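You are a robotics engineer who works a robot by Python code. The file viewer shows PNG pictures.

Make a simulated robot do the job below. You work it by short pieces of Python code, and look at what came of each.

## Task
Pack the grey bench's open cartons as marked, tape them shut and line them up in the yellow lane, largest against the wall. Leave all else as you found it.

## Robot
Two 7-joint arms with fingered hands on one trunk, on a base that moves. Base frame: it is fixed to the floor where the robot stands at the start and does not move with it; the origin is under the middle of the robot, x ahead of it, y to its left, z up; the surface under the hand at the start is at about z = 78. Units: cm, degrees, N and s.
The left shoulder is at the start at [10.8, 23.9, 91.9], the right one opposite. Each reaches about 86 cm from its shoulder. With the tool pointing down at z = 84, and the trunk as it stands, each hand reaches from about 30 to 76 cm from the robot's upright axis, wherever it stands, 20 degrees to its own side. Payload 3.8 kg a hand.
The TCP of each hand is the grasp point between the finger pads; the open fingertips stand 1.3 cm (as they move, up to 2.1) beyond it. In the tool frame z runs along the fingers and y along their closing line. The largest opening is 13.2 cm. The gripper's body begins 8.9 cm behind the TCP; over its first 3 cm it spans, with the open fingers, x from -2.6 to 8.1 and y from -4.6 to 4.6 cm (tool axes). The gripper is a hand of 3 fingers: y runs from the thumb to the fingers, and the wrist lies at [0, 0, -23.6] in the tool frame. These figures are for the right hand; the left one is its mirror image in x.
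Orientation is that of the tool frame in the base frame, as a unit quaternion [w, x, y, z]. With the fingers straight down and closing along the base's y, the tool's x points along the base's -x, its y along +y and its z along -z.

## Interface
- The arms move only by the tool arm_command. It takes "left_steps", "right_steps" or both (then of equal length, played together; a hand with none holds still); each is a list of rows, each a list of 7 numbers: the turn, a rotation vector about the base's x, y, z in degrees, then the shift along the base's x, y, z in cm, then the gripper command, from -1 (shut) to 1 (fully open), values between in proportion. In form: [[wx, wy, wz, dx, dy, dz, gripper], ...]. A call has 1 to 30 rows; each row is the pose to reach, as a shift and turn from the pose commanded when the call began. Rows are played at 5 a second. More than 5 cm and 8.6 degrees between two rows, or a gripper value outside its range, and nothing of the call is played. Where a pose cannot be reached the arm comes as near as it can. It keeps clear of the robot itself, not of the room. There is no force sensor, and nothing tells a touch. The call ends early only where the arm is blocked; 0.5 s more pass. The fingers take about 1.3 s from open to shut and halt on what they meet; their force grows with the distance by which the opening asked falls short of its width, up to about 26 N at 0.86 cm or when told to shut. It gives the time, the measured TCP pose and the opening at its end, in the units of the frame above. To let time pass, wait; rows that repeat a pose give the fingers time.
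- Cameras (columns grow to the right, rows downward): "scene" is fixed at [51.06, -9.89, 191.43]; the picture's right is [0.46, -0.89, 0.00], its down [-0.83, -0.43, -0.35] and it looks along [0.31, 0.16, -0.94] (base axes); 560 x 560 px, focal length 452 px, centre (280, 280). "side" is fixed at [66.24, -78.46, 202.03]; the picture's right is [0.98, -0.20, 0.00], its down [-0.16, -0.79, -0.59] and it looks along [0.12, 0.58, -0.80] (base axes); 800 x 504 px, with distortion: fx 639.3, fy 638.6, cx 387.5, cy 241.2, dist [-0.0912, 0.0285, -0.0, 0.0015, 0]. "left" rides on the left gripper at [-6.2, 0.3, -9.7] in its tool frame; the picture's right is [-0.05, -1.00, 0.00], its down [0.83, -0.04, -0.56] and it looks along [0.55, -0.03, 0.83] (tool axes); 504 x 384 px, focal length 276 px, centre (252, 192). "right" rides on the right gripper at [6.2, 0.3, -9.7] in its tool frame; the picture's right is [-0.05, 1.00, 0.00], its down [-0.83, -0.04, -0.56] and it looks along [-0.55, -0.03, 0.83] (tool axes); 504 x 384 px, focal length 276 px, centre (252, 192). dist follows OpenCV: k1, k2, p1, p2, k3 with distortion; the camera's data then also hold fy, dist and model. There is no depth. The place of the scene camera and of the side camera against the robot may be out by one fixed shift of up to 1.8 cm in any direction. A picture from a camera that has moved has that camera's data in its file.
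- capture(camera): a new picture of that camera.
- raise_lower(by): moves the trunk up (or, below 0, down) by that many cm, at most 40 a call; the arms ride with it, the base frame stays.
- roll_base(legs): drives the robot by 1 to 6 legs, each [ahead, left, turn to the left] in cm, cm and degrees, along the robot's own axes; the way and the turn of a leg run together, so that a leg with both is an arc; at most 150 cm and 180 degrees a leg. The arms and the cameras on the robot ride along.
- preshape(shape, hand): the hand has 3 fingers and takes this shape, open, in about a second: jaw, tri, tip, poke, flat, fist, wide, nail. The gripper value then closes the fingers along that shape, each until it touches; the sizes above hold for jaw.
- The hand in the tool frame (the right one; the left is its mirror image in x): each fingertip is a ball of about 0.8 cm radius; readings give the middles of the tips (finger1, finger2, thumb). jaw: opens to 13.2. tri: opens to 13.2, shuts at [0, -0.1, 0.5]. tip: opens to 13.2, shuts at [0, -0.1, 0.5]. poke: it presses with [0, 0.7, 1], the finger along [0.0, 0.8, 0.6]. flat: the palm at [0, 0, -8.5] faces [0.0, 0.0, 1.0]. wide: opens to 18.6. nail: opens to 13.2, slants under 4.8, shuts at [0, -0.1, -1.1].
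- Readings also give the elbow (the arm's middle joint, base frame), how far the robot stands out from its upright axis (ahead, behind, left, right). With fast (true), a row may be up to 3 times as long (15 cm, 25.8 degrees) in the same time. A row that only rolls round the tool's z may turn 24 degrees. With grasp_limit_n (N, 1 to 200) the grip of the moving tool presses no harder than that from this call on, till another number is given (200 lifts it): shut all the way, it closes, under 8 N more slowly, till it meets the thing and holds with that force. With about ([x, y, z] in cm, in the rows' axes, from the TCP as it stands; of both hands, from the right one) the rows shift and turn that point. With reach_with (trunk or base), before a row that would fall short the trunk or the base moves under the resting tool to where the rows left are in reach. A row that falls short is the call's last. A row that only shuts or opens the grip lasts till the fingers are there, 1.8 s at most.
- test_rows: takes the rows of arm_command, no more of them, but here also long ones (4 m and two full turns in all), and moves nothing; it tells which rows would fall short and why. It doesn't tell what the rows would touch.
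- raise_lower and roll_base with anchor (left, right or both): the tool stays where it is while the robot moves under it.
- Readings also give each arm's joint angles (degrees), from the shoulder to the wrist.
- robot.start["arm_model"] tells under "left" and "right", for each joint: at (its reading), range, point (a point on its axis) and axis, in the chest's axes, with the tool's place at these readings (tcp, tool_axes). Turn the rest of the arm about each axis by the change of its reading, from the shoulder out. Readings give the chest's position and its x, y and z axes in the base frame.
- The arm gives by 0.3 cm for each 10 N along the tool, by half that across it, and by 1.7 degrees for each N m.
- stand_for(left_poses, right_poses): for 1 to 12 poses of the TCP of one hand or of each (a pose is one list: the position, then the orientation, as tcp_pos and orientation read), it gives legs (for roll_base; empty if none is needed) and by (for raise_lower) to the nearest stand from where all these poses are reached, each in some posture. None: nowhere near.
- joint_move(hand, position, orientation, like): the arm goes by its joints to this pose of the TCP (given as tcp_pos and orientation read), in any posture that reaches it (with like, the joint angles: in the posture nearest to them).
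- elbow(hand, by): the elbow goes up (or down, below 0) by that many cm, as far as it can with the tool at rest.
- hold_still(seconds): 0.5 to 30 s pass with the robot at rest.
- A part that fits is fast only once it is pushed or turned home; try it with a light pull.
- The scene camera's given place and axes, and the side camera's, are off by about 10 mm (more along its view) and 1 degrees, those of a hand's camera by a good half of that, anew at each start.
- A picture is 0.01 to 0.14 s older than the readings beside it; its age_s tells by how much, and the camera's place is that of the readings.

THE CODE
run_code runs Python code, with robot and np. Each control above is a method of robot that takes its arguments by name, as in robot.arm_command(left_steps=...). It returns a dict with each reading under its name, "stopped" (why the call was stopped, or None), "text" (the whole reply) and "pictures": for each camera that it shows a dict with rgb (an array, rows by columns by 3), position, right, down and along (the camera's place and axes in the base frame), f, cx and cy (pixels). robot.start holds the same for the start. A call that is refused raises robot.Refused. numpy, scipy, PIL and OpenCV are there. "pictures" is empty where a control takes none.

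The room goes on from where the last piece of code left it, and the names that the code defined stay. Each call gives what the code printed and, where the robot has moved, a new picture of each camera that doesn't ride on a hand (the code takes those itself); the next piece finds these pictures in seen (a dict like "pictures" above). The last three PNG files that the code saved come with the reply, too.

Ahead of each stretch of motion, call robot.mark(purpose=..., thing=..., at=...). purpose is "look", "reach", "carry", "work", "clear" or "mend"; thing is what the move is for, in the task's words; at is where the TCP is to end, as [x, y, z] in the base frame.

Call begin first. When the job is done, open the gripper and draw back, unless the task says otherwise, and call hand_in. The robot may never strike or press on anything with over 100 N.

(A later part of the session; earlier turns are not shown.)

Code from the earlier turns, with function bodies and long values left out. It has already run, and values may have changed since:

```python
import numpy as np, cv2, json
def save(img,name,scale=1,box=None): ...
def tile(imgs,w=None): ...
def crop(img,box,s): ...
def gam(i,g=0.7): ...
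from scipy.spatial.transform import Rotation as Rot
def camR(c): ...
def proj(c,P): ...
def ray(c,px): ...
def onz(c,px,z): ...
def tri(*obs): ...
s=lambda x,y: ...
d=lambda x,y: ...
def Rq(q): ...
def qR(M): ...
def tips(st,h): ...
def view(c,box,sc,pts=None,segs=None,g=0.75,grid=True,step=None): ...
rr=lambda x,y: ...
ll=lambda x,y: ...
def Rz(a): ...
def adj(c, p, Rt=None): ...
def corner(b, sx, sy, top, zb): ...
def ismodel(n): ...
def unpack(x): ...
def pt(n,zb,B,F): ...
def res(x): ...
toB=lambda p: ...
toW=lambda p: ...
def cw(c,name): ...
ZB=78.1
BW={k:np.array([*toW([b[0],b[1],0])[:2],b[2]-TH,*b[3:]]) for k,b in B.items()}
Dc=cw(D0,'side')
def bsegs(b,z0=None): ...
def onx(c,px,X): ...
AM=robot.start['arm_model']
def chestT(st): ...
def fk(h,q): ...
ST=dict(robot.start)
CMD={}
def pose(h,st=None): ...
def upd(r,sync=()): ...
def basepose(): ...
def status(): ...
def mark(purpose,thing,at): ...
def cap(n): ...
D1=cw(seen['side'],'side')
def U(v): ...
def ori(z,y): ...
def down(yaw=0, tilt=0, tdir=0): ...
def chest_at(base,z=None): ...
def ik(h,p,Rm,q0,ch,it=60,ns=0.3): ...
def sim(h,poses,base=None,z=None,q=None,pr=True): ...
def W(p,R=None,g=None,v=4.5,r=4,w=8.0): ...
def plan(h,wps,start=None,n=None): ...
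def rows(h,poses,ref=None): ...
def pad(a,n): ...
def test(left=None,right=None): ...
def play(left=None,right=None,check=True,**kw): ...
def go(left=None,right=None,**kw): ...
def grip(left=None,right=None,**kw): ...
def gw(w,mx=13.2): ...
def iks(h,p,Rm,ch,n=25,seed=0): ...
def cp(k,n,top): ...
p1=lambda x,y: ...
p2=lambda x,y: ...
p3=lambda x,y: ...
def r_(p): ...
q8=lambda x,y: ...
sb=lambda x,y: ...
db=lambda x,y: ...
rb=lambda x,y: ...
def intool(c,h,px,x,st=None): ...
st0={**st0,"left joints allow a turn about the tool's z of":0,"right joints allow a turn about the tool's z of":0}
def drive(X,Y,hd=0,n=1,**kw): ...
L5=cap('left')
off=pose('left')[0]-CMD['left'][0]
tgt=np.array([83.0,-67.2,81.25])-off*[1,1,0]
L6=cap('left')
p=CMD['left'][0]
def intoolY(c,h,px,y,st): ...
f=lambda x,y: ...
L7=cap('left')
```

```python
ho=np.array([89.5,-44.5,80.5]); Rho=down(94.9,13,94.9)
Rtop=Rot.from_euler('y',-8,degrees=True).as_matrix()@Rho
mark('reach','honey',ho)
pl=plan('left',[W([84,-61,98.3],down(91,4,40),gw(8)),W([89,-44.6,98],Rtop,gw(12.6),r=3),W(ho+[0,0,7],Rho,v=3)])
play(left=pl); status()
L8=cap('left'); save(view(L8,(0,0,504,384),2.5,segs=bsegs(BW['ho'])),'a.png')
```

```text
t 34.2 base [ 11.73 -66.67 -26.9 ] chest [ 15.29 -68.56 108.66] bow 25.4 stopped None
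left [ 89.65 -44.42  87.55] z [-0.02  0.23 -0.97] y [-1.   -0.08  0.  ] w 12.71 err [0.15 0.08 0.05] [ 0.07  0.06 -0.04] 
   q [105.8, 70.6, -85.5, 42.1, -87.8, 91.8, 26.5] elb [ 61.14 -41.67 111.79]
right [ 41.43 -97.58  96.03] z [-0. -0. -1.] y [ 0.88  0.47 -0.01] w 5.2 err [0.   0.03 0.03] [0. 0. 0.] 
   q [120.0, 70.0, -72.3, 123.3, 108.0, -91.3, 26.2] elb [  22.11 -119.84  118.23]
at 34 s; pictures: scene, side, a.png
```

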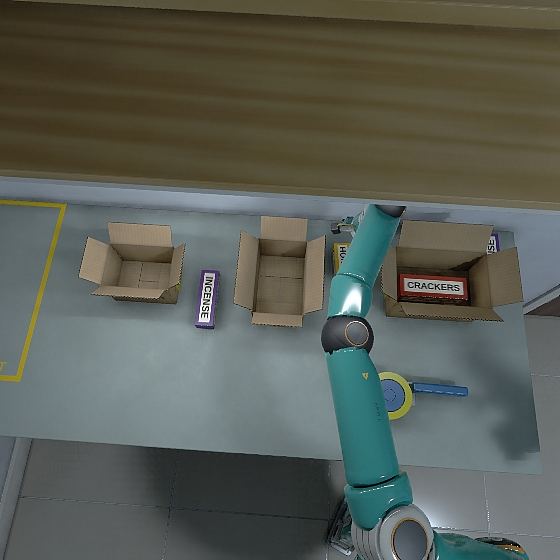

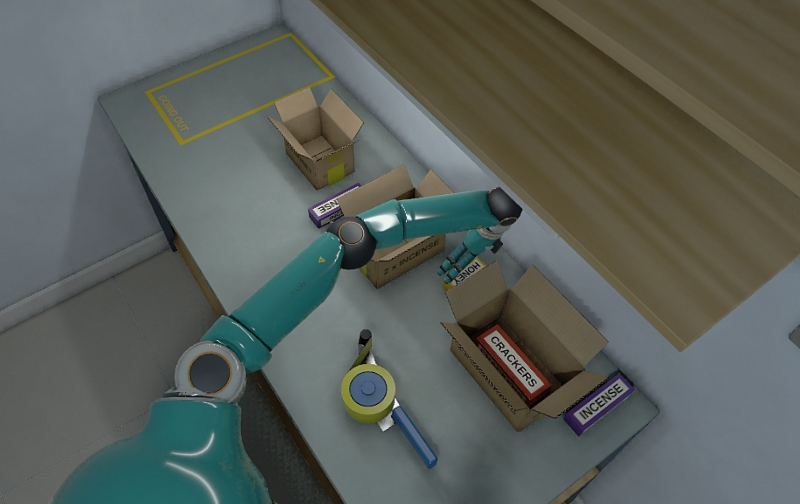

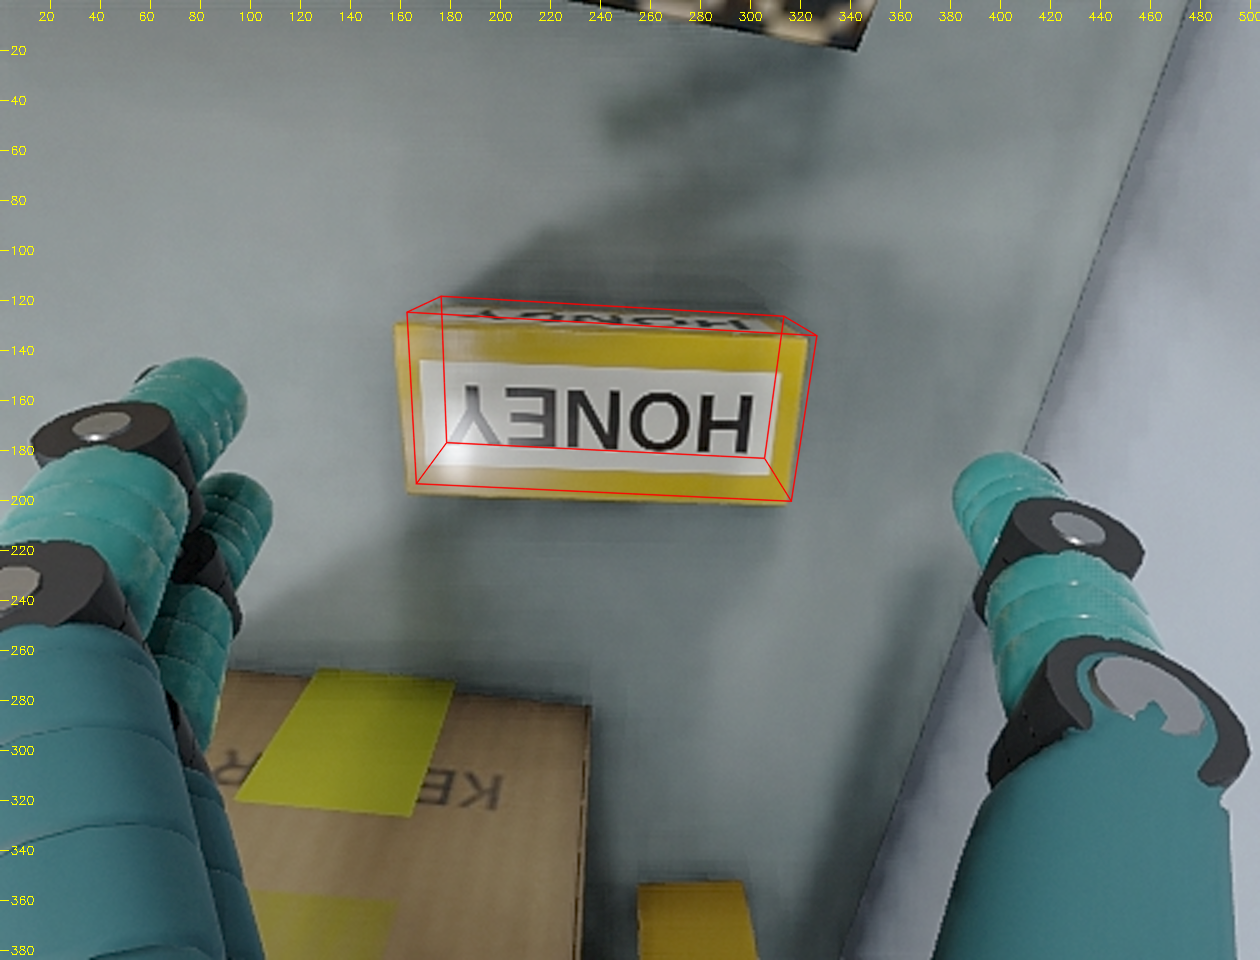

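```python
print([onz(L8,(x/2.5,y/2.5),ZB) for x,y in[(640,883),(742,880)]], [onx(L8,(640/2.5,958/2.5),92.7)])
print('honey',[onz(L8,(x/2.5,y/2.5),81.65) for x,y in[(396,323),(808,337),(786,505),(407,492)]])
print('lg corner',onz(L8,(592/2.5,706/2.5),ZB),'tape',onz(L8,(320/2.5,668/2.5),ZB),onz(L8,(455/2.5,682/2.5),ZB))
def ony(c,px,Y):
    o,dd=ray(c,px); return o+dd*(Y-o[1])/dd[1]
print('marks',[ony(L8,(x/2.5,y/2.5),-55.9) for x,y in[(235,800),(412,817),(215,893),(395,902)]])
def rect(c,O,ex,ey,w,h,sc=30):
    u,v=np.meshgrid(np.arange(int(w*sc))/sc,np.arange(int(h*sc))/sc)
    Pp=np.array(O)+u.reshape(-1,1)*np.array(ex)+v.reshape(-1,1)*np.array(ey)
    pp=(proj(c,Pp)-0.5).astype(np.float32).reshape(*u.shape,2)
    return cv2.remap(c['rgb'],pp[...,0],pp[...,1],cv2.INTER_CUBIC)
def stretch(i):
    lo,hi=np.percentile(i,[1,99]); return np.clip((i.astype(float)-lo)/(hi-lo)*255,0,255).astype(np.uint8)
D2=cw(seen['side'],'side')
save(tile([stretch(rect(c,[75.6,15,89],[0,-1,0],[0,0,-1],16.5,11,30)) for c in(Dc,D2,D1,)]),'a.png')
save(tile([view(L7,(380,200,504,384),4),view(L8,(200,300,400,384),5)]),'b.png')
```

```text
[array([ 93.62, -64.99,  78.1 ]), array([ 97.8 , -64.32,  78.1 ])] [array([ 92.7 , -60.42,  84.36])]
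honey [array([ 84.13, -42.8 ,  81.65]), array([ 94.17, -41.71,  81.65]), array([ 94.65, -46.2 ,  81.65]), array([ 84.54, -47.2 ,  81.65])]
lg corner [ 90.53 -56.35  78.1 ] tape [ 80.79 -55.94  78.1 ] [ 85.53 -55.93  78.1 ]
marks [array([ 80.82, -55.9 ,  84.04]), array([ 85.61, -55.9 ,  84.07]), array([ 81.7 , -55.9 ,  86.74]), array([ 85.88, -55.9 ,  86.6 ])]
at 34 s; pictures: a.png, b.png
```

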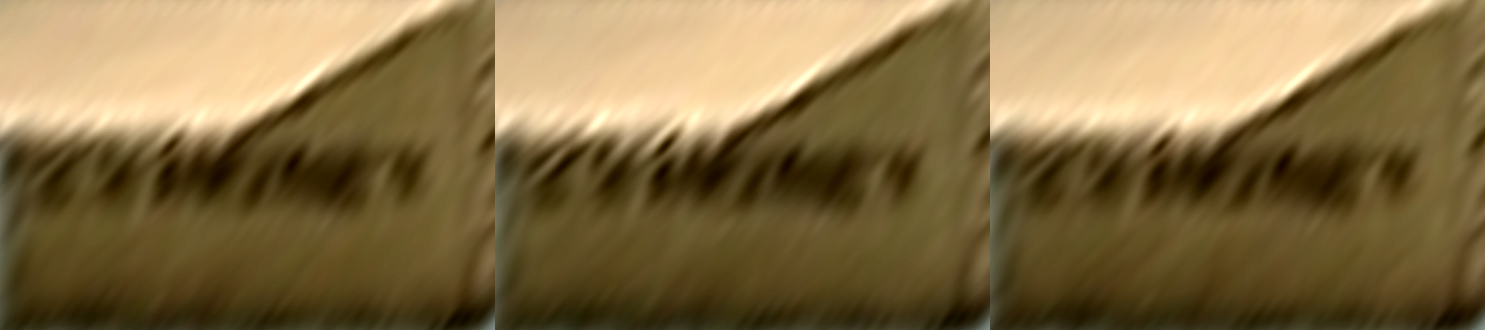

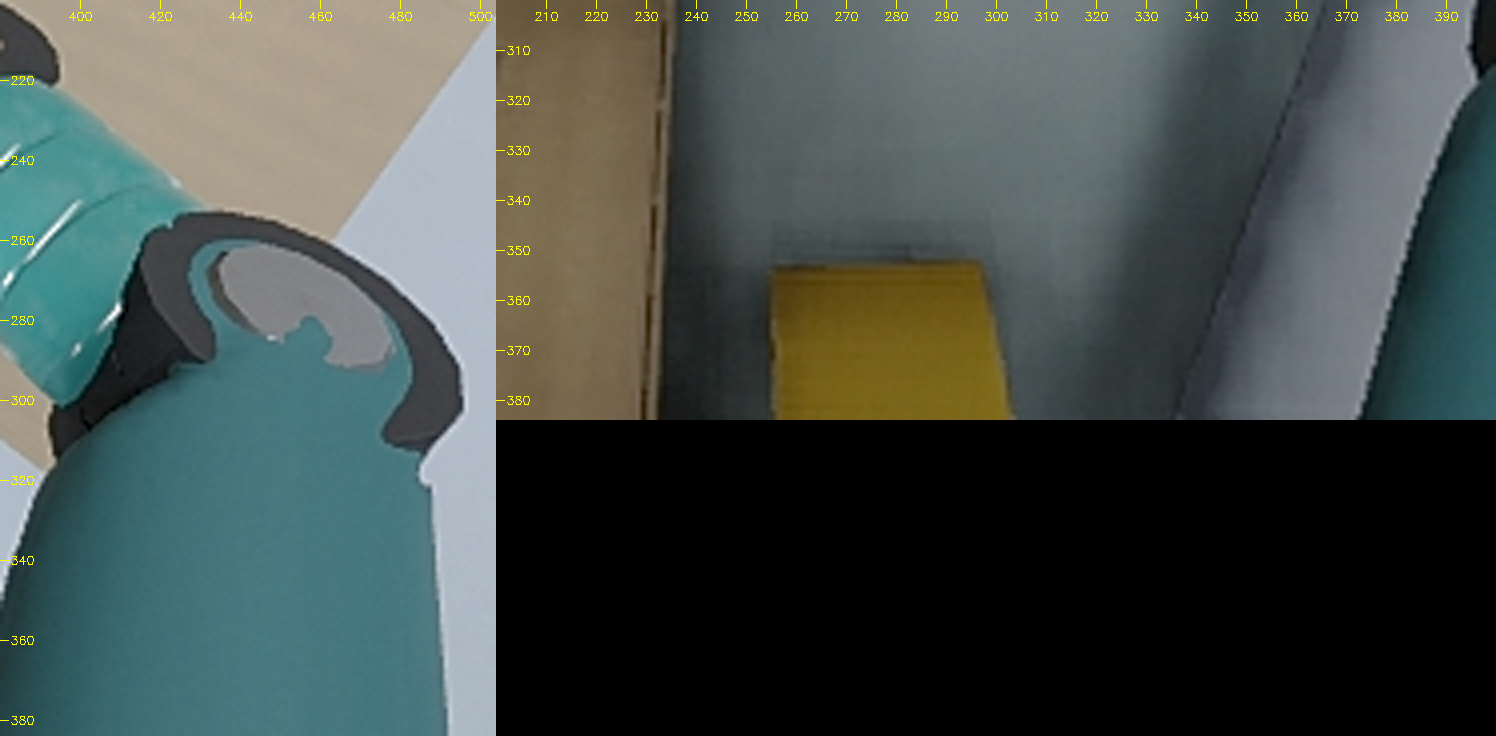

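```python
ho=np.array([89.3,-44.65,80.45])
mark('reach','honey',ho)
go(left=[W(ho,v=2)]); grip(left=-1); print(ST['left_width'],ST['left_fingertips'])
L9=cap('left'); ST9=dict(ST)
mark('carry','honey',[62,-42,97])
go(left=[W(ho+[0,0,8],v=2.5),W([86,-44.8,97],Rot.from_euler('y',-4,degrees=True).as_matrix()@Rho,r=5),W([60,-45,98],down(30,13,30))]); status()
L10=cap('left')
save(tile([view(L9,(0,0,504,384),1.8),view(L10,(0,0,504,384),1.8)]),'a.png')
```

```text
9.7 [[-1.25, 5.5, 0.44], [1.15, 5.54, 0.51], [0.02, -5.85, 0.43]]
t 41.0 base [ 11.73 -66.67 -27.  ] chest [ 15.3  -68.46 108.49] bow 25.6 stopped None
left [ 59.9  -44.61  97.91] z [ 0.2   0.11 -0.97] y [-0.5   0.87 -0.  ] w 9.44 err [-0.1   0.39 -0.09] [-0.09 -0.1  -0.08] 
   q [119.0, 124.3, -76.6, 138.1, -78.5, 94.2, 7.2] elb [ 41.74 -20.72 118.52]
right [ 41.44 -97.58  96.01] z [-0. -0. -1.] y [ 0.88  0.47 -0.01] w 5.2 err [0.01 0.03 0.01] [0. 0. 0.] 
   q [120.1, 70.1, -72.2, 123.3, 108.1, -91.4, 26.2] elb [  21.88 -119.87  118.33]
at 41 s; pictures: scene, side, a.png
```

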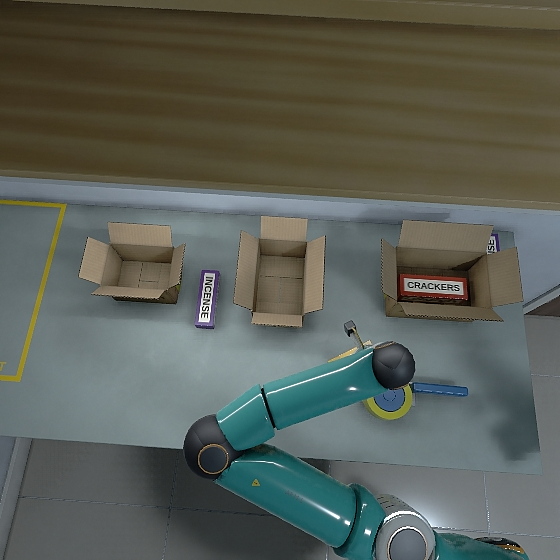

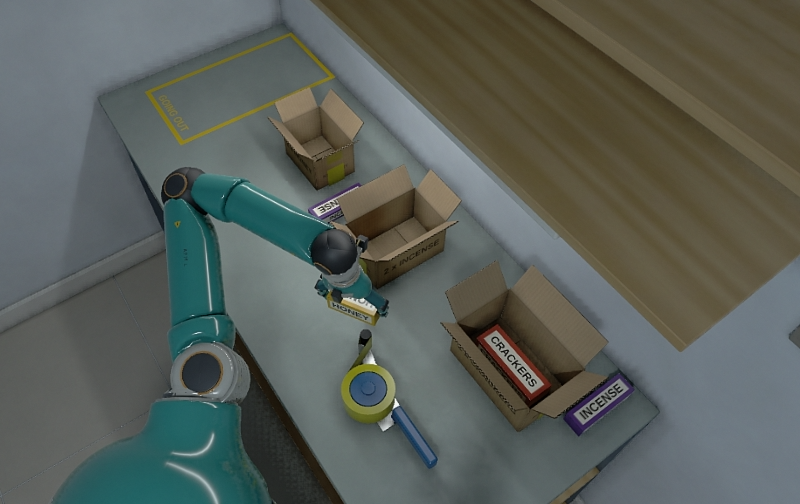

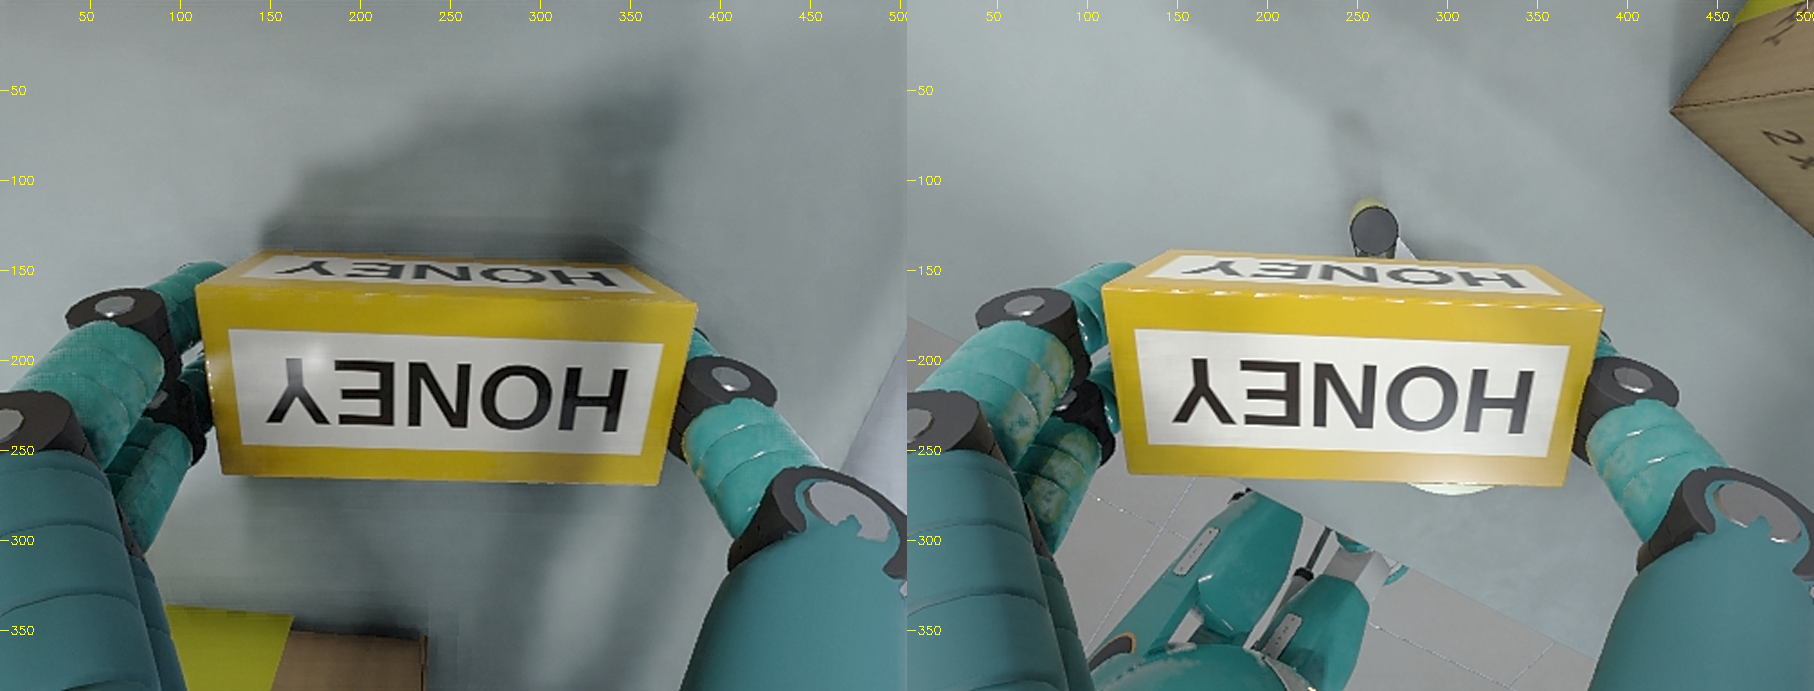

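```python
def segd(a,b,c,d_):
    t=np.linspace(0,1,12)[:,None]; A=a+(b-a)*t; Bq=c+(d_-c)*t
    return np.linalg.norm(A[:,None]-Bq[None],axis=2).min()
def armcaps(h,q,ch):
    M,pc=ch; p,Rt,P,A=fk(h,q); P=P@M.T+pc; p=M@p+pc; Rt=M@Rt; sx=1 if h=='right' else -1
    tl=lambda *v:p+Rt@np.array(v,float)
    return [('upper',P[1],P[3],5.3),('fore',P[3],P[5],4.6),('wrist',P[5],tl(0,0,-13),3.8),('palm',tl(0,-2.3,-10),tl(0,2.3,-10),2.9),('knuck',tl(0,-3.3,-5),tl(0,3.3,-5),2.2),('cam',tl(3*sx,0,-12),tl(7*sx,0,-11.5),1.8)]
def guncaps(rc,ah,bh):
    g=lambda a,b:rc+a*ah+b*bh
    return [('roll',g(10.5,6),g(10.5,6.01),6.0),('handle',g(16,3.3),g(29,3.3),1.7),('nose',g(0,0),g(8,3),2.9)]
def mind(A,Bc):
    return min((round(segd(a[1],a[2],b[1],b[2])-a[3]-b[3],1),a[0],b[0]) for a in A for b in Bc)
Z=np.array([0,0,1.])
def study(phi,cen,base,Lh=11.4,H=90.8,hold=(3,4.5),tilt=25,lyaw=0,zc=108.6,amid=55,pr=True,q0=None):
    et=np.array([-np.sin(np.radians(phi)),np.cos(np.radians(phi)),0]); ez=np.cross(et,Z); c=np.array([*cen,0.]); ch=chest_at(base,zc)
    path=[(-Lh-1.2,H-4.5,88),(-Lh-1.2,H+1.2,80),(-Lh/2,H+1.2,amid+10),(0,H+1.2,amid),(Lh/2,H+1.2,amid-10),(Lh+1.2,H+1.2,30),(Lh+1.2,H-7,20),(Lh+1.2,H-7,50)]
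    zl=-Z*np.cos(np.radians(tilt))-ez*np.sin(np.radians(tilt))
    Rl=ori(zl,et if lyaw==0 else -et); plh=c+et*hold[0]+ez*hold[1]+Z*(H+1.2)
    best=None
    for s0 in([110,70,-70,100,-80,80,0],[110,70,-70,100,-80,80,120],[110,70,-70,100,-80,80,-120]):
        ql,el,elb=ik('left',plh,Rl,s0,ch)
        if best is None or el<best[1]-0.01: best=(ql,el,elb)
    ql,el,elb=best; LC=armcaps('left',ql,ch)
    if pr: print('left err %.1f'%el,np.round(ql),np.round(elb))
    q=[100,60,-40,90,110,-50,0] if q0 is None else q0; M,pc=ch; torso=[('torso',pc+M@[0,-5,-3],pc+M@[0,5,-3],15),('belly',pc+M@[0,-3,-15],pc+M@[0,3,-15],14)]
    worst=[el,0,99,99,0]
    for s_,z,al in path:
        a=np.radians(al); ah=np.cos(a)*et+np.sin(a)*Z; bh=-np.sin(a)*et+np.cos(a)*Z; rc=c+et*s_+Z*z
        p=rc+19.5*ah+3.3*bh; q,e,elb=ik('right',p,np.stack([ah,bh,ez],1),q,ch,it=40)
        RC=armcaps('right',q,ch); GC=guncaps(rc,ah,bh); m1=mind(LC,RC+GC); m2=mind(torso,RC[1:]+GC)
        if pr: print('  ',np.round(p),'err %.1f'%e,np.round(q).astype(int),np.round(elb),m1,m2)
        worst=[el,max(worst[1],e),min(worst[2],m1[0]),min(worst[3],m2[0]),max(worst[4],q[3])]
    return np.array(worst)
for phi,cen,base in[(0,(54,-20),(8,-20,0)),(30,(56,-20),(8,-15,0)),(60,(62,-20),(8,-20,0)),(90,(66,-20),(8,-20,0))]:
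    print(phi,cen,base); study(phi,cen,base)
```

```text
0 (54, -20) (8, -20, 0)
left err 0.0 [126.  35. -93.  63. -52.  98. -37.] [ 48.   5. 116.]
   [ 54. -35. 106.] err 13.8 [ 16 -23 -20 144 -34 -35  68] [ 10. -30.  79.] (np.float64(9.0), 'knuck', 'knuck') (np.float64(-1.0), 'belly', 'fore')
   [ 54. -32. 112.] err 12.0 [ 47 -23 -20 144 -55 -69  66] [ 24. -28.  81.] (np.float64(9.4), 'knuck', 'nose') (np.float64(1.8), 'torso', 'fore')
   [ 54. -20. 111.] err 0.0 [ 61 -12 -39 138 -55 -95  80] [ 31. -31.  83.] (np.float64(2.9), 'palm', 'roll') (np.float64(0.3), 'torso', 'fore')
   [ 54. -12. 110.] err 0.0 [ 68 -14 -47 122 -58 -98  85] [ 33. -28.  85.] (np.float64(-2.2), 'fore', 'handle') (np.float64(0.5), 'torso', 'fore')
   [ 54.  -3. 108.] err 0.0 [  78  -18  -52  103  -56 -101   90] [ 35. -25.  89.] (np.float64(-3.9), 'upper', 'cam') (np.float64(2.3), 'torso', 'fore')
   [ 54.   8. 105.] err 0.0 [ 100  -22  -61   73  -36 -106  103] [ 36. -21.  98.] (np.float64(-1.1), 'upper', 'fore') (np.float64(5.1), 'torso', 'fore')
   [54. 10. 94.] err 0.4 [ 112  -23  -90   59   -3 -106  125] [ 36. -19. 101.] (np.float64(7.0), 'upper', 'fore') (np.float64(5.5), 'torso', 'fore')
   [ 54.   3. 101.] err 0.0 [  87  -15  -65   87  -44 -107  118] [ 37. -25.  92.] (np.float64(1.7), 'upper', 'fore') (np.float64(5.2), 'torso', 'fore')
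30 (56, -20) (8, -15, 0)
left err 0.0 [119.  40. -82.  71. -56.  90.  -4.] [ 48.  13. 114.]
   [ 64. -33. 106.] err 0.0 [ 39  49   5 136  38 -45 111] [ 27. -62.  87.] (np.float64(10.9), 'knuck', 'roll') (np.float64(21.2), 'torso', 'fore')
   [ 62. -31. 112.] err 0.0 [ 50  51   4 140  38 -58 111] [ 32. -61.  90.] (np.float64(9.4), 'knuck', 'nose') (np.float64(19.3), 'torso', 'fore')
   [ 56. -20. 111.] err 4.8 [ 59  -6   3 144  15 -89  59] [ 33. -31.  82.] (np.float64(2.9), 'palm', 'roll') (np.float64(9.9), 'torso', 'fore')
   [ 52. -13. 110.] err 11.7 [ 39 -23 -24 144 -18 -75  31] [ 21. -23.  80.] (np.float64(0.3), 'palm', 'roll') (np.float64(1.1), 'torso', 'fore')
   [ 47.  -5. 108.] err 0.0 [ 50 -12 -47 144 -32 -85  58] [ 27. -27.  80.] (np.float64(0.9), 'palm', 'roll') (np.float64(-3.3), 'torso', 'fore')
   [ 42.   4. 105.] err 0.0 [ 56 -13 -66 129 -47 -88  64] [ 28. -25.  81.] (np.float64(-3.7), 'upper', 'handle') (np.float64(-8.3), 'torso', 'fore')
   [41.  6. 94.] err 0.0 [ 49  -4 -77 120 -56 -78  73] [ 26. -31.  78.] (np.float64(7.8), 'knuck', 'roll') (np.float64(-3.2), 'torso', 'fore')
   [ 45.  -0. 101.] err 0.0 [ 47  -4 -63 135 -45 -78  83] [ 26. -31.  78.] (np.float64(1.6), 'upper', 'handle') (np.float64(-5.1), 'torso', 'fore')
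60 (62, -20) (8, -20, 0)
left err 0.0 [113.  53. -75.  81. -61.  81.  21.] [ 46.  16. 113.]
   [ 75. -28. 106.] err 0.0 [ 73  56 -29  92 120 -28  40] [ 39. -64.  98.] (np.float64(10.9), 'knuck', 'roll') (np.float64(29.4), 'torso', 'fore')
   [ 73. -26. 112.] err 0.0 [ 78  61 -30  98 110 -26  50] [ 40. -65. 101.] (np.float64(9.4), 'knuck', 'nose') (np.float64(29.7), 'torso', 'fore')
   [ 62. -20. 111.] err 0.0 [ 76  64 -34 123  57 -22  92] [ 38. -66. 101.] (np.float64(2.9), 'palm', 'roll') (np.float64(23.4), 'torso', 'fore')
   [ 55. -16. 110.] err 0.0 [ 71  52 -30 138  36 -40  96] [ 40. -62.  95.] (np.float64(0.3), 'palm', 'roll') (np.float64(14.7), 'torso', 'fore')
   [ 47. -11. 108.] err 1.8 [ 47 -23  -9 144  29 -89  23] [ 24. -28.  81.] (np.float64(0.9), 'palm', 'roll') (np.float64(3.9), 'torso', 'fore')
   [ 38.  -6. 105.] err 4.2 [ 17 -23 -46 144   9 -67   3] [ 10. -29.  79.] (np.float64(3.6), 'upper', 'handle') (np.float64(-4.6), 'belly', 'fore')
   [36. -5. 94.] err 0.0 [  4  -4 -49 142  17 -46 -11] [  4. -40.  77.] (np.float64(7.8), 'knuck', 'roll') (np.float64(-3.0), 'belly', 'fore')
   [ 42.  -9. 101.] err 2.1 [ 16 -23 -30 144  27 -71  12] [ 11. -30.  79.] (np.float64(2.6), 'knuck', 'roll') (np.float64(-2.1), 'belly', 'fore')
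90 (66, -20) (8, -20, 0)
left err 0.0 [111.  58. -73.  92. -71.  70.  57.] [ 45.  18. 112.]
   [ 81. -20. 106.] err 2.6 [110  25 -32   4 138 -88  -3] [ 49. -42. 109.] (np.float64(10.9), 'knuck', 'roll') (np.float64(22.5), 'torso', 'fore')
   [ 78. -20. 112.] err 0.2 [116  26 -17   2 123 -90  -7] [ 49. -42. 113.] (np.float64(9.4), 'knuck', 'nose') (np.float64(22.8), 'torso', 'fore')
   [ 66. -20. 111.] err 12.6 [ 116   25   -6    2  112 -103  -22] [ 49. -42. 113.] (np.float64(2.9), 'palm', 'roll') (np.float64(22.8), 'torso', 'fore')
   [ 58. -20. 110.] err 22.0 [ 115   23    3    2  103 -111  -33] [ 49. -42. 112.] (np.float64(0.3), 'palm', 'roll') (np.float64(22.6), 'torso', 'fore')
   [ 49. -20. 108.] err 41.2 [ 113   24  -89    2  164 -115  -40] [ 49. -41. 107.] (np.float64(0.9), 'palm', 'roll') (np.float64(16.0), 'torso', 'handle')
   [ 38. -20. 105.] err 59.6 [ 102   21 -104    2  164 -115  -63] [ 48. -41. 101.] (np.float64(5.1), 'knuck', 'nose') (np.float64(2.9), 'torso', 'handle')
   [ 36. -20.  94.] err 51.0 [  80   17  -92    2  164 -115  -95] [ 42. -42.  89.] (np.float64(7.8), 'knuck', 'roll') (np.float64(2.3), 'torso', 'handle')
   [ 43. -20. 101.] err 45.8 [  98   20  -89    2  164 -115  -49] [ 47. -41.  98.] (np.float64(2.6), 'knuck', 'roll') (np.float64(10.1), 'torso', 'handle')
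at 41 s; pictures: none, as the robot has not moved
```

```python
def rod(a,t):
    K=np.array([[0,-a[2],a[1]],[a[2],0,-a[0]],[-a[1],a[0],0]]); return np.eye(3)+np.sin(t)*K+(1-np.cos(t))*K@K
_AM={h:(np.array(AM[h]['point']),np.array([U(a) for a in AM[h]['axis']]),np.array(AM[h]['at']),np.array(AM[h]['tcp']),Rot.from_matrix(np.array(AM[h]['tool_axes']).T).as_matrix()) for h in AM}
def fk(h,q):
    PT,AX,AT,TC,TA=_AM[h]; Rm=np.eye(3); t=np.zeros(3); P=np.zeros((7,3));A=np.zeros((7,3)); dq=np.radians(np.array(q)-AT)
    for i in range(7):
        p=Rm@PT[i]+t; a=Rm@AX[i]; P[i]=p;A[i]=a; Ri=rod(a,dq[i]); Rm=Ri@Rm; t=Ri@(t-p)+p
    return Rm@TC+t,Rm@TA,P,A
def study(phi,cen,base,Lh=11.4,H=90.8,hold=(3,4.5),tilt=(25,20),lyaw=0,zc=108.6,pr=True,q0=None):
    et=np.array([-np.sin(np.radians(phi)),np.cos(np.radians(phi)),0]); ez=np.cross(et,Z); c=np.array([*cen,0.]); ch=chest_at(base,zc)
    path=[(-Lh-1.2,H-4.5,85),(-Lh-1.2,H+1.2,80),(-Lh/2,H+1.2,75),(0,H+1.2,68),(Lh/2,H+1.2,55),(Lh+1.2,H+1.2,35),(Lh+1.2,H-7,25),(Lh+1.2,H-7,50)]
    zl=U(-Z-ez*np.tan(np.radians(tilt[0]))-et*np.tan(np.radians(tilt[1])))
    Rl=ori(zl,et if lyaw==0 else -et); plh=c+et*hold[0]+ez*hold[1]+Z*(H+1.2)
    best=None
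    for s0 in([110,70,-70,100,-80,80,0],[110,70,-70,100,-80,80,120],[110,70,-70,100,-80,80,-120]):
        ql,el,elb=ik('left',plh,Rl,s0,ch)
        if best is None or el<best[1]-0.01: best=(ql,el,elb)
    ql,el,elb=best; LC=armcaps('left',ql,ch)
    if pr: print('left err %.1f'%el,np.round(ql),np.round(elb))
    q=[100,60,-60,70,110,-50,0] if q0 is None else q0; M,pc=ch; torso=[('torso',pc+M@[0,-5,-3],pc+M@[0,5,-3],15),('belly',pc+M@[0,-3,-15],pc+M@[0,3,-15],14)]
    for s_,z,al in path:
        a=np.radians(al); ah=np.cos(a)*et+np.sin(a)*Z; bh=-np.sin(a)*et+np.cos(a)*Z; rc=c+et*s_+Z*z
        p=rc+19.5*ah+3.3*bh; q=np.array(q,float); q[3]=max(q[3],30); q,e,elb=ik('right',p,np.stack([ah,bh,ez],1),q,ch,it=40)
        RC=armcaps('right',q,ch); GC=guncaps(rc,ah,bh); m1=mind(LC,RC+GC); m2=mind(torso,RC[1:]+GC)
        if pr: print('  ',np.round(p),'err %.1f'%e,np.round(q).astype(int),np.round(elb),*m1,*m2)
for phi,cen,base,zc in[(75,(76,-54),(13,-54,0),108.6),(75,(76,-54),(14,-62,10),108.6),(60,(76,-54),(13,-50,0),108.6),(60,(76,-54),(13,-50,0),116),(45,(76,-54),(13,-48,0),108.6)]:
    print(phi,cen,base,zc); study(phi,cen,base,zc=zc)
```

```text
75 (76, -54) (13, -54, 0) 108.6
left err 0.0 [108.  58. -70.  88. -80.  62.  42.] [ 50. -15. 111.]
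   [ 90. -58. 106.] err 0.0 [103  30 -21  18 128 -72   0] [ 54. -80. 106.] 12.1 knuck roll 24.0 torso fore
   [ 88. -57. 112.] err 0.0 [ 99  33 -14  38 117 -67  11] [ 53. -83. 104.] 11.2 knuck nose 24.9 torso fore
   [ 80. -55. 112.] err 0.0 [ 82  37 -13  76 109 -56  28] [ 50. -88.  97.] 5.2 knuck nose 26.0 torso fore
   [ 72. -53. 111.] err 0.0 [ 74  40 -14  99 100 -48  37] [ 47. -91.  94.] 1.9 palm roll 26.5 torso fore
   [ 62. -50. 110.] err 0.0 [ 66  43 -17 121  85 -41  44] [ 44. -93.  91.] -0.0 wrist roll 22.5 torso fore
   [ 50. -47. 106.] err 0.0 [ 56  37 -23 144  54 -45  47] [ 40. -92.  86.] 3.4 knuck nose 9.6 torso cam
   [ 48. -47.  95.] err 0.0 [ 40  38 -35 140  51 -31  19] [ 31. -94.  82.] 5.2 knuck roll 7.9 torso cam
   [ 54. -48. 101.] err 0.0 [ 48  35 -22 135  67 -40  40] [ 36. -92.  83.] 1.1 knuck roll 14.4 torso cam
75 (76, -54) (14, -62, 10) 108.6
left err 0.0 [108.  52. -70.  80. -75.  66.  29.] [ 46. -20. 111.]
   [ 90. -58. 106.] err 0.0 [ 85  43 -24  57 128 -51  17] [ 56. -91.  99.] 12.1 knuck roll 27.1 torso fore
   [ 88. -57. 112.] err 0.0 [ 87  44 -18  64 117 -52  25] [ 57. -91. 100.] 11.2 knuck nose 27.3 torso fore
   [ 80. -55. 112.] err 0.0 [ 77  48 -19  90 107 -40  39] [ 54. -96.  97.] 5.2 knuck nose 28.2 torso fore
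   [ 72. -53. 111.] err 0.0 [ 73  54 -24 110  92 -30  54] [ 53. -99.  97.] 1.9 palm roll 27.2 torso fore
   [ 62. -50. 110.] err 0.0 [ 69  53 -27 129  58 -32  75] [ 52. -99.  96.] -0.0 wrist roll 19.9 torso fore
   [ 50. -47. 106.] err 1.2 [ 42 -23  -7 144  37 -90   8] [ 30. -68.  80.] 3.4 knuck nose 4.3 torso fore
   [ 48. -47.  95.] err 0.0 [ 21  -2 -23 141  43 -59  -7] [ 23. -82.  75.] 5.2 knuck roll 6.5 belly fore
   [ 54. -48. 101.] err 0.0 [ 39   1 -11 139  48 -68  30] [ 34. -81.  77.] 1.1 knuck roll 10.4 torso fore
60 (76, -54) (13, -50, 0) 108.6
left err 0.0 [109.  48. -69.  73. -72.  68.  20.] [ 52. -16. 110.]
   [ 88. -61. 106.] err 0.0 [ 82  47 -25  64 127 -44  21] [ 48. -89.  99.] 12.1 knuck roll 27.9 torso fore
   [ 87. -60. 112.] err 0.0 [ 84  48 -20  70 117 -45  29] [ 49. -89. 100.] 11.2 knuck nose 28.1 torso fore
   [ 79. -56. 112.] err 0.0 [ 77  54 -24  94 104 -32  45] [ 46. -93.  99.] 5.2 knuck nose 29.1 torso fore
   [ 72. -52. 111.] err 0.0 [ 77  62 -33 112  80 -21  70] [ 44. -95. 101.] 1.9 palm roll 27.1 torso fore
   [ 64. -47. 110.] err 0.0 [ 71  53 -29 130  45 -34  87] [ 44. -93.  96.] -0.0 wrist roll 18.9 torso fore
   [ 53. -41. 106.] err 0.2 [ 40 -23 -13 144  28 -85  10] [ 27. -59.  80.] 3.4 knuck nose 3.3 torso fore
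   [ 51. -40.  95.] err 0.0 [ 23  -1 -27 139  33 -54  -1] [ 20. -71.  75.] 5.2 knuck roll 6.1 torso fore
   [ 56. -43. 101.] err 0.0 [ 39   0 -14 138  40 -65  33] [ 29. -71.  77.] 1.1 knuck roll 9.6 torso fore
60 (76, -54) (13, -50, 0) 116
left err 0.0 [ 98.  42. -72.  66. -73.  63.  14.] [ 51. -18. 114.]
   [ 88. -61. 106.] err 0.0 [ 74  38 -21  52 128 -49   7] [ 47. -85. 103.] 12.1 knuck roll 26.2 torso fore
   [ 87. -60. 112.] err 0.0 [ 74  39 -16  63 116 -48  17] [ 47. -86. 104.] 11.2 knuck nose 26.6 torso fore
   [ 79. -56. 112.] err 0.0 [ 64  44 -19  89 105 -35  32] [ 43. -90. 101.] 5.2 knuck nose 27.3 torso fore
   [ 72. -52. 111.] err 0.0 [ 61  49 -27 107  86 -24  50] [ 41. -93. 101.] 1.9 palm roll 26.6 torso fore
   [ 64. -47. 110.] err 0.0 [ 54  43 -28 125  49 -30  67] [ 39. -91.  96.] -0.0 wrist roll 19.8 torso fore
   [ 53. -41. 106.] err 0.0 [ 44  29 -39 139  17 -42  59] [ 35. -85.  89.] 3.4 knuck nose 8.8 torso fore
   [ 51. -40.  95.] err 0.0 [ 32  30 -48 129   4 -23  48] [ 28. -86.  87.] 5.2 knuck roll 11.6 torso fore
   [ 56. -43. 101.] err 0.0 [ 40  34 -37 130  26 -28  65] [ 32. -88.  89.] 1.1 knuck roll 14.1 torso fore
45 (76, -54) (13, -48, 0) 108.6
left err 0.0 [112.  37. -70.  52. -65.  78.  -4.] [ 54. -20. 110.]
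   [ 86. -64. 106.] err 0.0 [ 75  65 -36  87 123 -16  39] [ 43. -94. 101.] 12.1 knuck roll 30.4 torso fore
   [ 85. -63. 112.] err 0.0 [ 83  70 -42  91 112 -14  52] [ 43. -95. 106.] 11.2 knuck nose 31.0 torso fore
   [ 79. -57. 112.] err 0.0 [ 125   80 -100  110  130   17   49] [ 42. -95. 119.] 5.2 knuck nose 29.2 torso fore
   [ 73. -51. 111.] err 0.0 [ 139   75 -115  123  149   33   29] [ 43. -92. 123.] 1.9 palm roll 23.8 torso fore
   [ 66. -44. 110.] err 0.0 [ 144   63 -117  134  162   53    8] [ 46. -86. 126.] -0.0 wrist roll 15.1 torso fore
   [ 57. -35. 106.] err 4.5 [124  46 -99 139 164  77 -32] [ 52. -79. 116.] 2.1 upper handle 6.7 torso fore
   [ 56. -34.  95.] err 0.0 [103  33 -97 132 153  80 -52] [ 53. -75. 103.] 5.2 knuck roll 6.0 torso fore
   [ 60. -38. 101.] err 0.0 [106  48 -89 136 161  68 -27] [ 52. -83. 108.] 1.1 knuck roll 8.6 torso fore
at 41 s; pictures: none, as the robot has not moved
```

```python
mark('carry','crackers',[55,-38,96])
drive(13.3,-52,38,n=2); status()
mark('carry','crackers',[83,-67.2,94.5])
go(right=[W([62,-56,99.5],down(-45),r=8),W([82.9,-67.2,99.5],down(-90),r=3.5),W([82.9,-67.2,94.5],v=2.5)]); status()
R5=cap('right'); save(view(R5,(0,0,504,384),2.5,segs=bsegs(BW['lg'])),'a.png')
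```

```text
t 44.7 base [ 13.55 -52.26  38.2 ] chest [ 16.47 -49.95 108.62] bow 25.6 stopped None
left [13.8   0.72 97.91] z [-0.02  0.22 -0.98] y [-1.   -0.09 -0.  ] w 9.43 err [0. 0. 0.] [0. 0. 0.] 
   q [118.9, 124.2, -76.7, 137.8, -78.5, 94.2, 7.2] elb [-15.78  -5.66 118.26]
right [ 53.8  -38.56  96.03] z [ 0. -0. -1.] y [-0.05  1.   -0.  ] w 5.2 err [0. 0. 0.] [0. 0. 0.] 
   q [120.2, 70.0, -72.2, 123.3, 108.1, -91.4, 26.2] elb [ 65.64 -65.79 117.97]
t 48.1 base [ 13.54 -52.25  38.2 ] chest [ 16.46 -49.93 108.62] bow 25.6 stopped None
left [13.77  0.73 97.91] z [-0.02  0.22 -0.98] y [-1.   -0.09 -0.  ] w 9.43 err [-0.03  0.01  0.  ] [0. 0. 0.] 
   q [118.9, 124.2, -76.6, 137.8, -78.5, 94.2, 7.2] elb [-15.78  -5.66 118.26]
right [ 82.87 -66.79  94.35] z [-0.01 -0.   -1.  ] y [ 1.    0.   -0.01] w 5.2 err [-0.03  0.41 -0.15] [-0.09  0.35  0.17] 
   q [99.7, 106.4, -73.9, 86.5, 105.4, -90.2, 42.8] elb [ 59.29 -84.85 117.16]
at 48 s; pictures: scene, side, a.png
```

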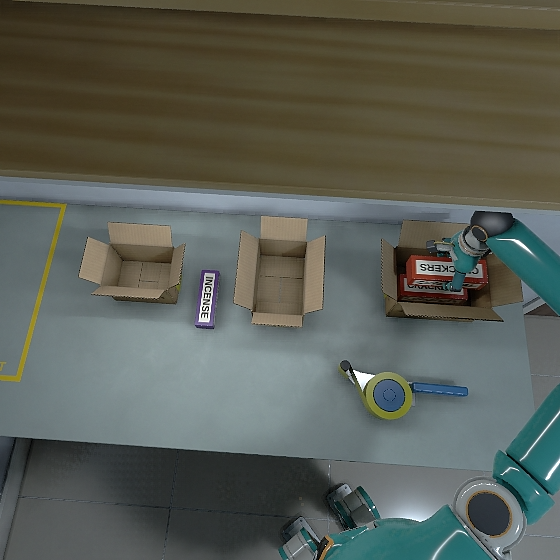

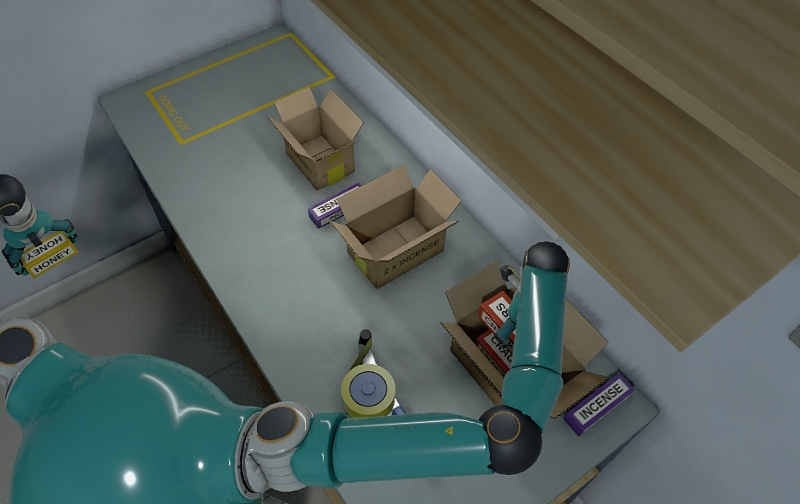

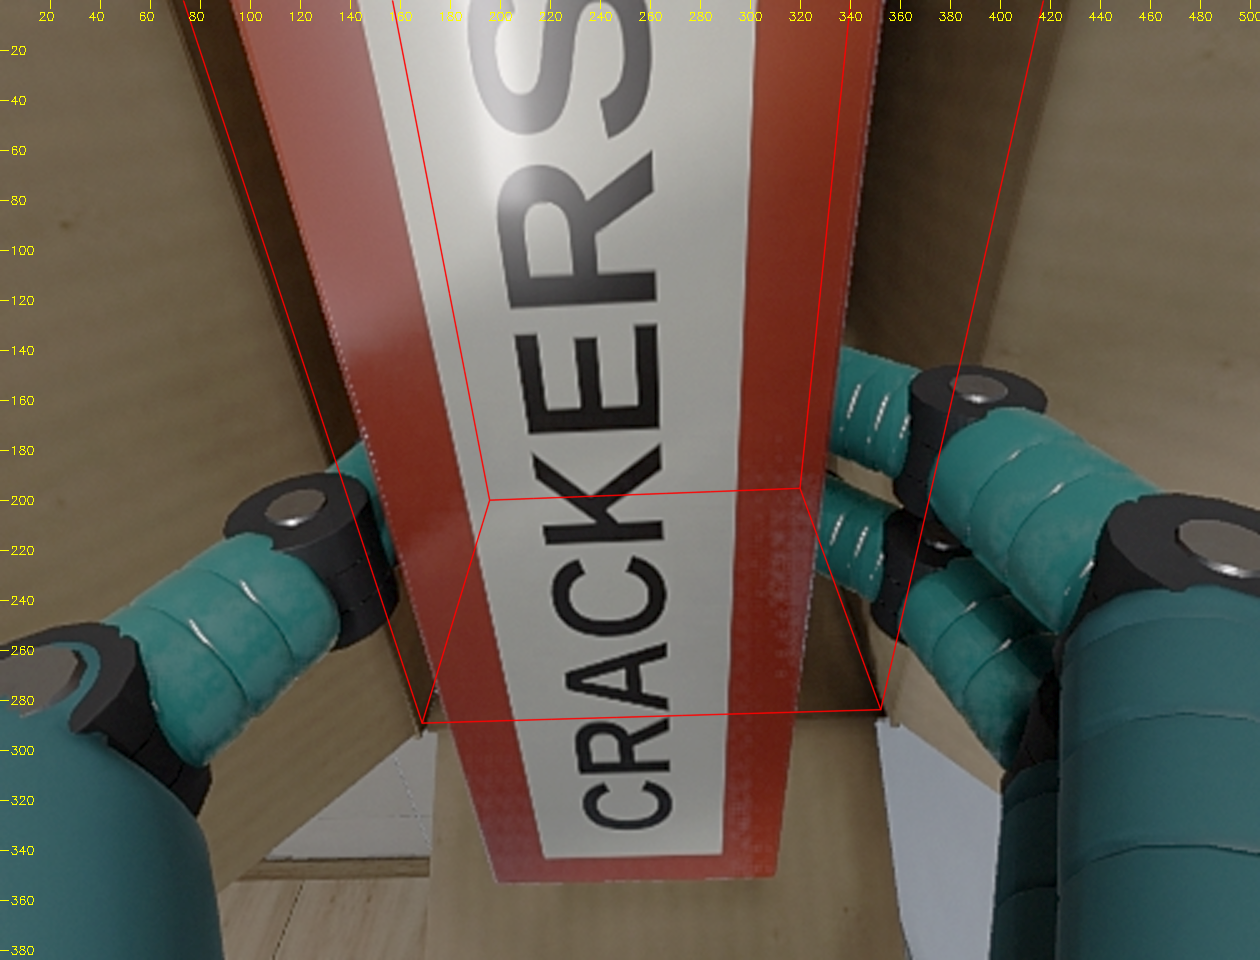

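```python
tgt=np.array([83.2,-67.4,85.5])
mark('carry','crackers',tgt)
go(right=[W(tgt+[0,0,3],v=3),W(tgt,v=1.4)])
mark('reach','large carton',tgt)
grip(right=gw(11.6)); status(); print(ST['right_fingertips'])
R6=cap('right'); save(view(R6,(0,0,504,384),2.5,segs=bsegs(BW['lg'])),'a.png')
```

```text
t 53.7 base [ 13.54 -52.25  38.2 ] chest [ 16.43 -49.94 108.62] bow 25.5 stopped None
left [13.73  0.6  97.8 ] z [-0.02  0.22 -0.98] y [-1.   -0.09 -0.  ] w 9.43 err [-0.07 -0.12 -0.11] [0. 0. 0.] 
   q [118.9, 124.2, -76.7, 137.8, -78.5, 94.2, 7.2] elb [-15.78  -5.66 118.26]
right [ 83.08 -67.44  85.59] z [-0.02 -0.   -1.  ] y [ 1.    0.   -0.02] w 11.74 err [-0.12 -0.04  0.09] [-0.06  0.92  0.01] 
   q [90.2, 104.4, -78.3, 87.4, 105.9, -76.5, 41.6] elb [ 60.02 -84.29 115.69]
[[1.18, 6.17, 0.76], [-1.16, 6.12, 0.7], [0.03, -5.33, 0.56]]
at 54 s; pictures: scene, side, a.png
```

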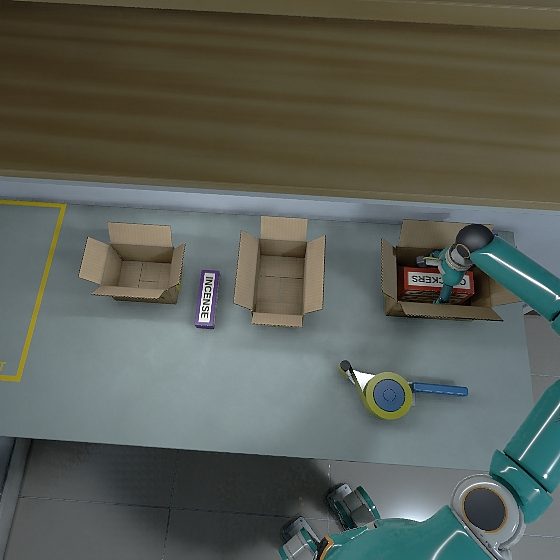

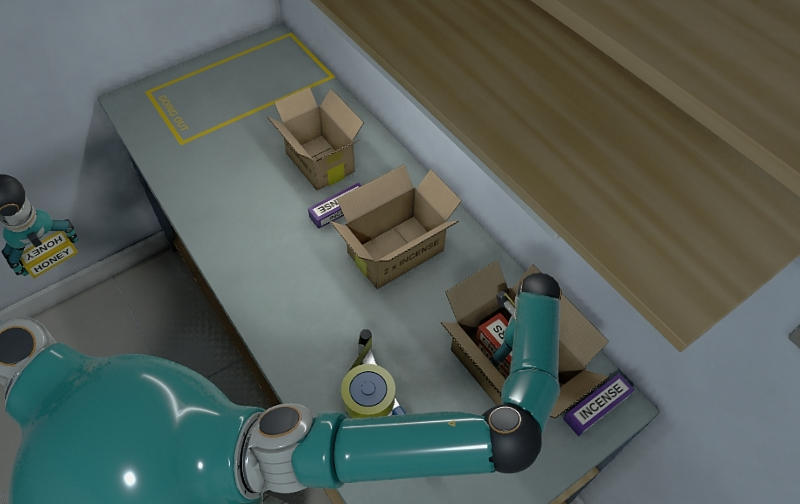

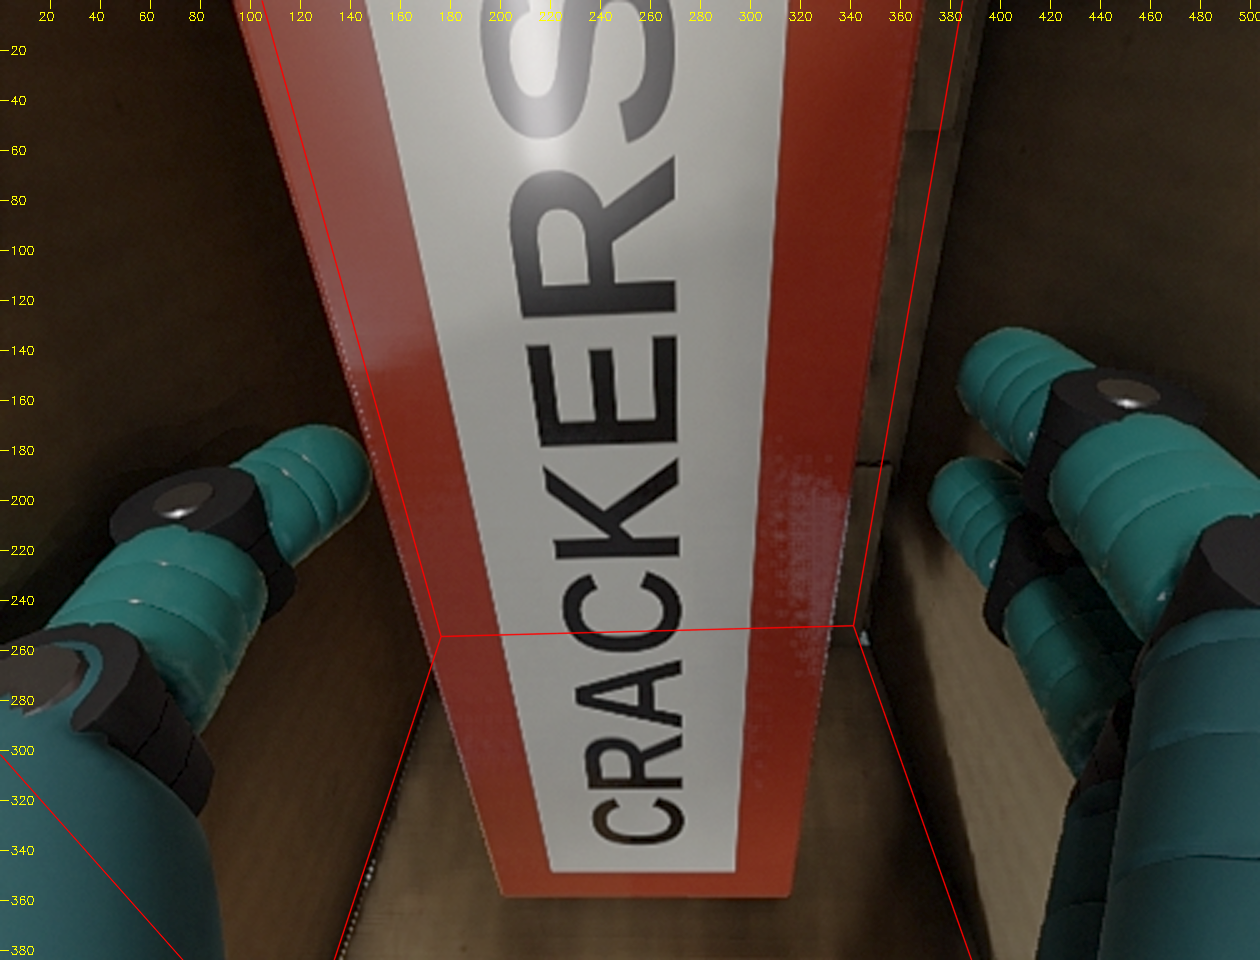

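```python
z=CMD['right'][0][2]+0.1
mark('carry','large carton',[76,-54.5,z])
go(right=[W([78.5,-65,z],down(-72),v=2,w=5),W([76.5,-60.5,z],down(-38),v=2,w=5),W([76,-54.5,z],down(-18),v=2,w=5)]); status()
```

```text
t 57.3 base [ 13.54 -52.25  38.2 ] chest [ 16.4  -49.81 108.55] bow 25.7 stopped None
left [13.75  0.6  97.82] z [-0.02  0.22 -0.98] y [-1.   -0.09 -0.  ] w 9.43 err [-0.05 -0.12 -0.09] [0. 0. 0.] 
   q [119.1, 124.2, -76.4, 137.8, -78.3, 94.5, 7.2] elb [-15.49  -5.98 118.23]
right [ 75.86 -54.61  85.54] z [-0.   -0.02 -1.  ] y [ 0.31  0.95 -0.02] w 11.71 err [-0.14 -0.11 -0.06] [-0.9   0.22  0.1 ] 
   q [96.9, 95.5, -76.4, 103.8, 98.9, -79.9, -3.2] elb [ 62.62 -80.51 114.32]
at 57 s; pictures: scene, side
```

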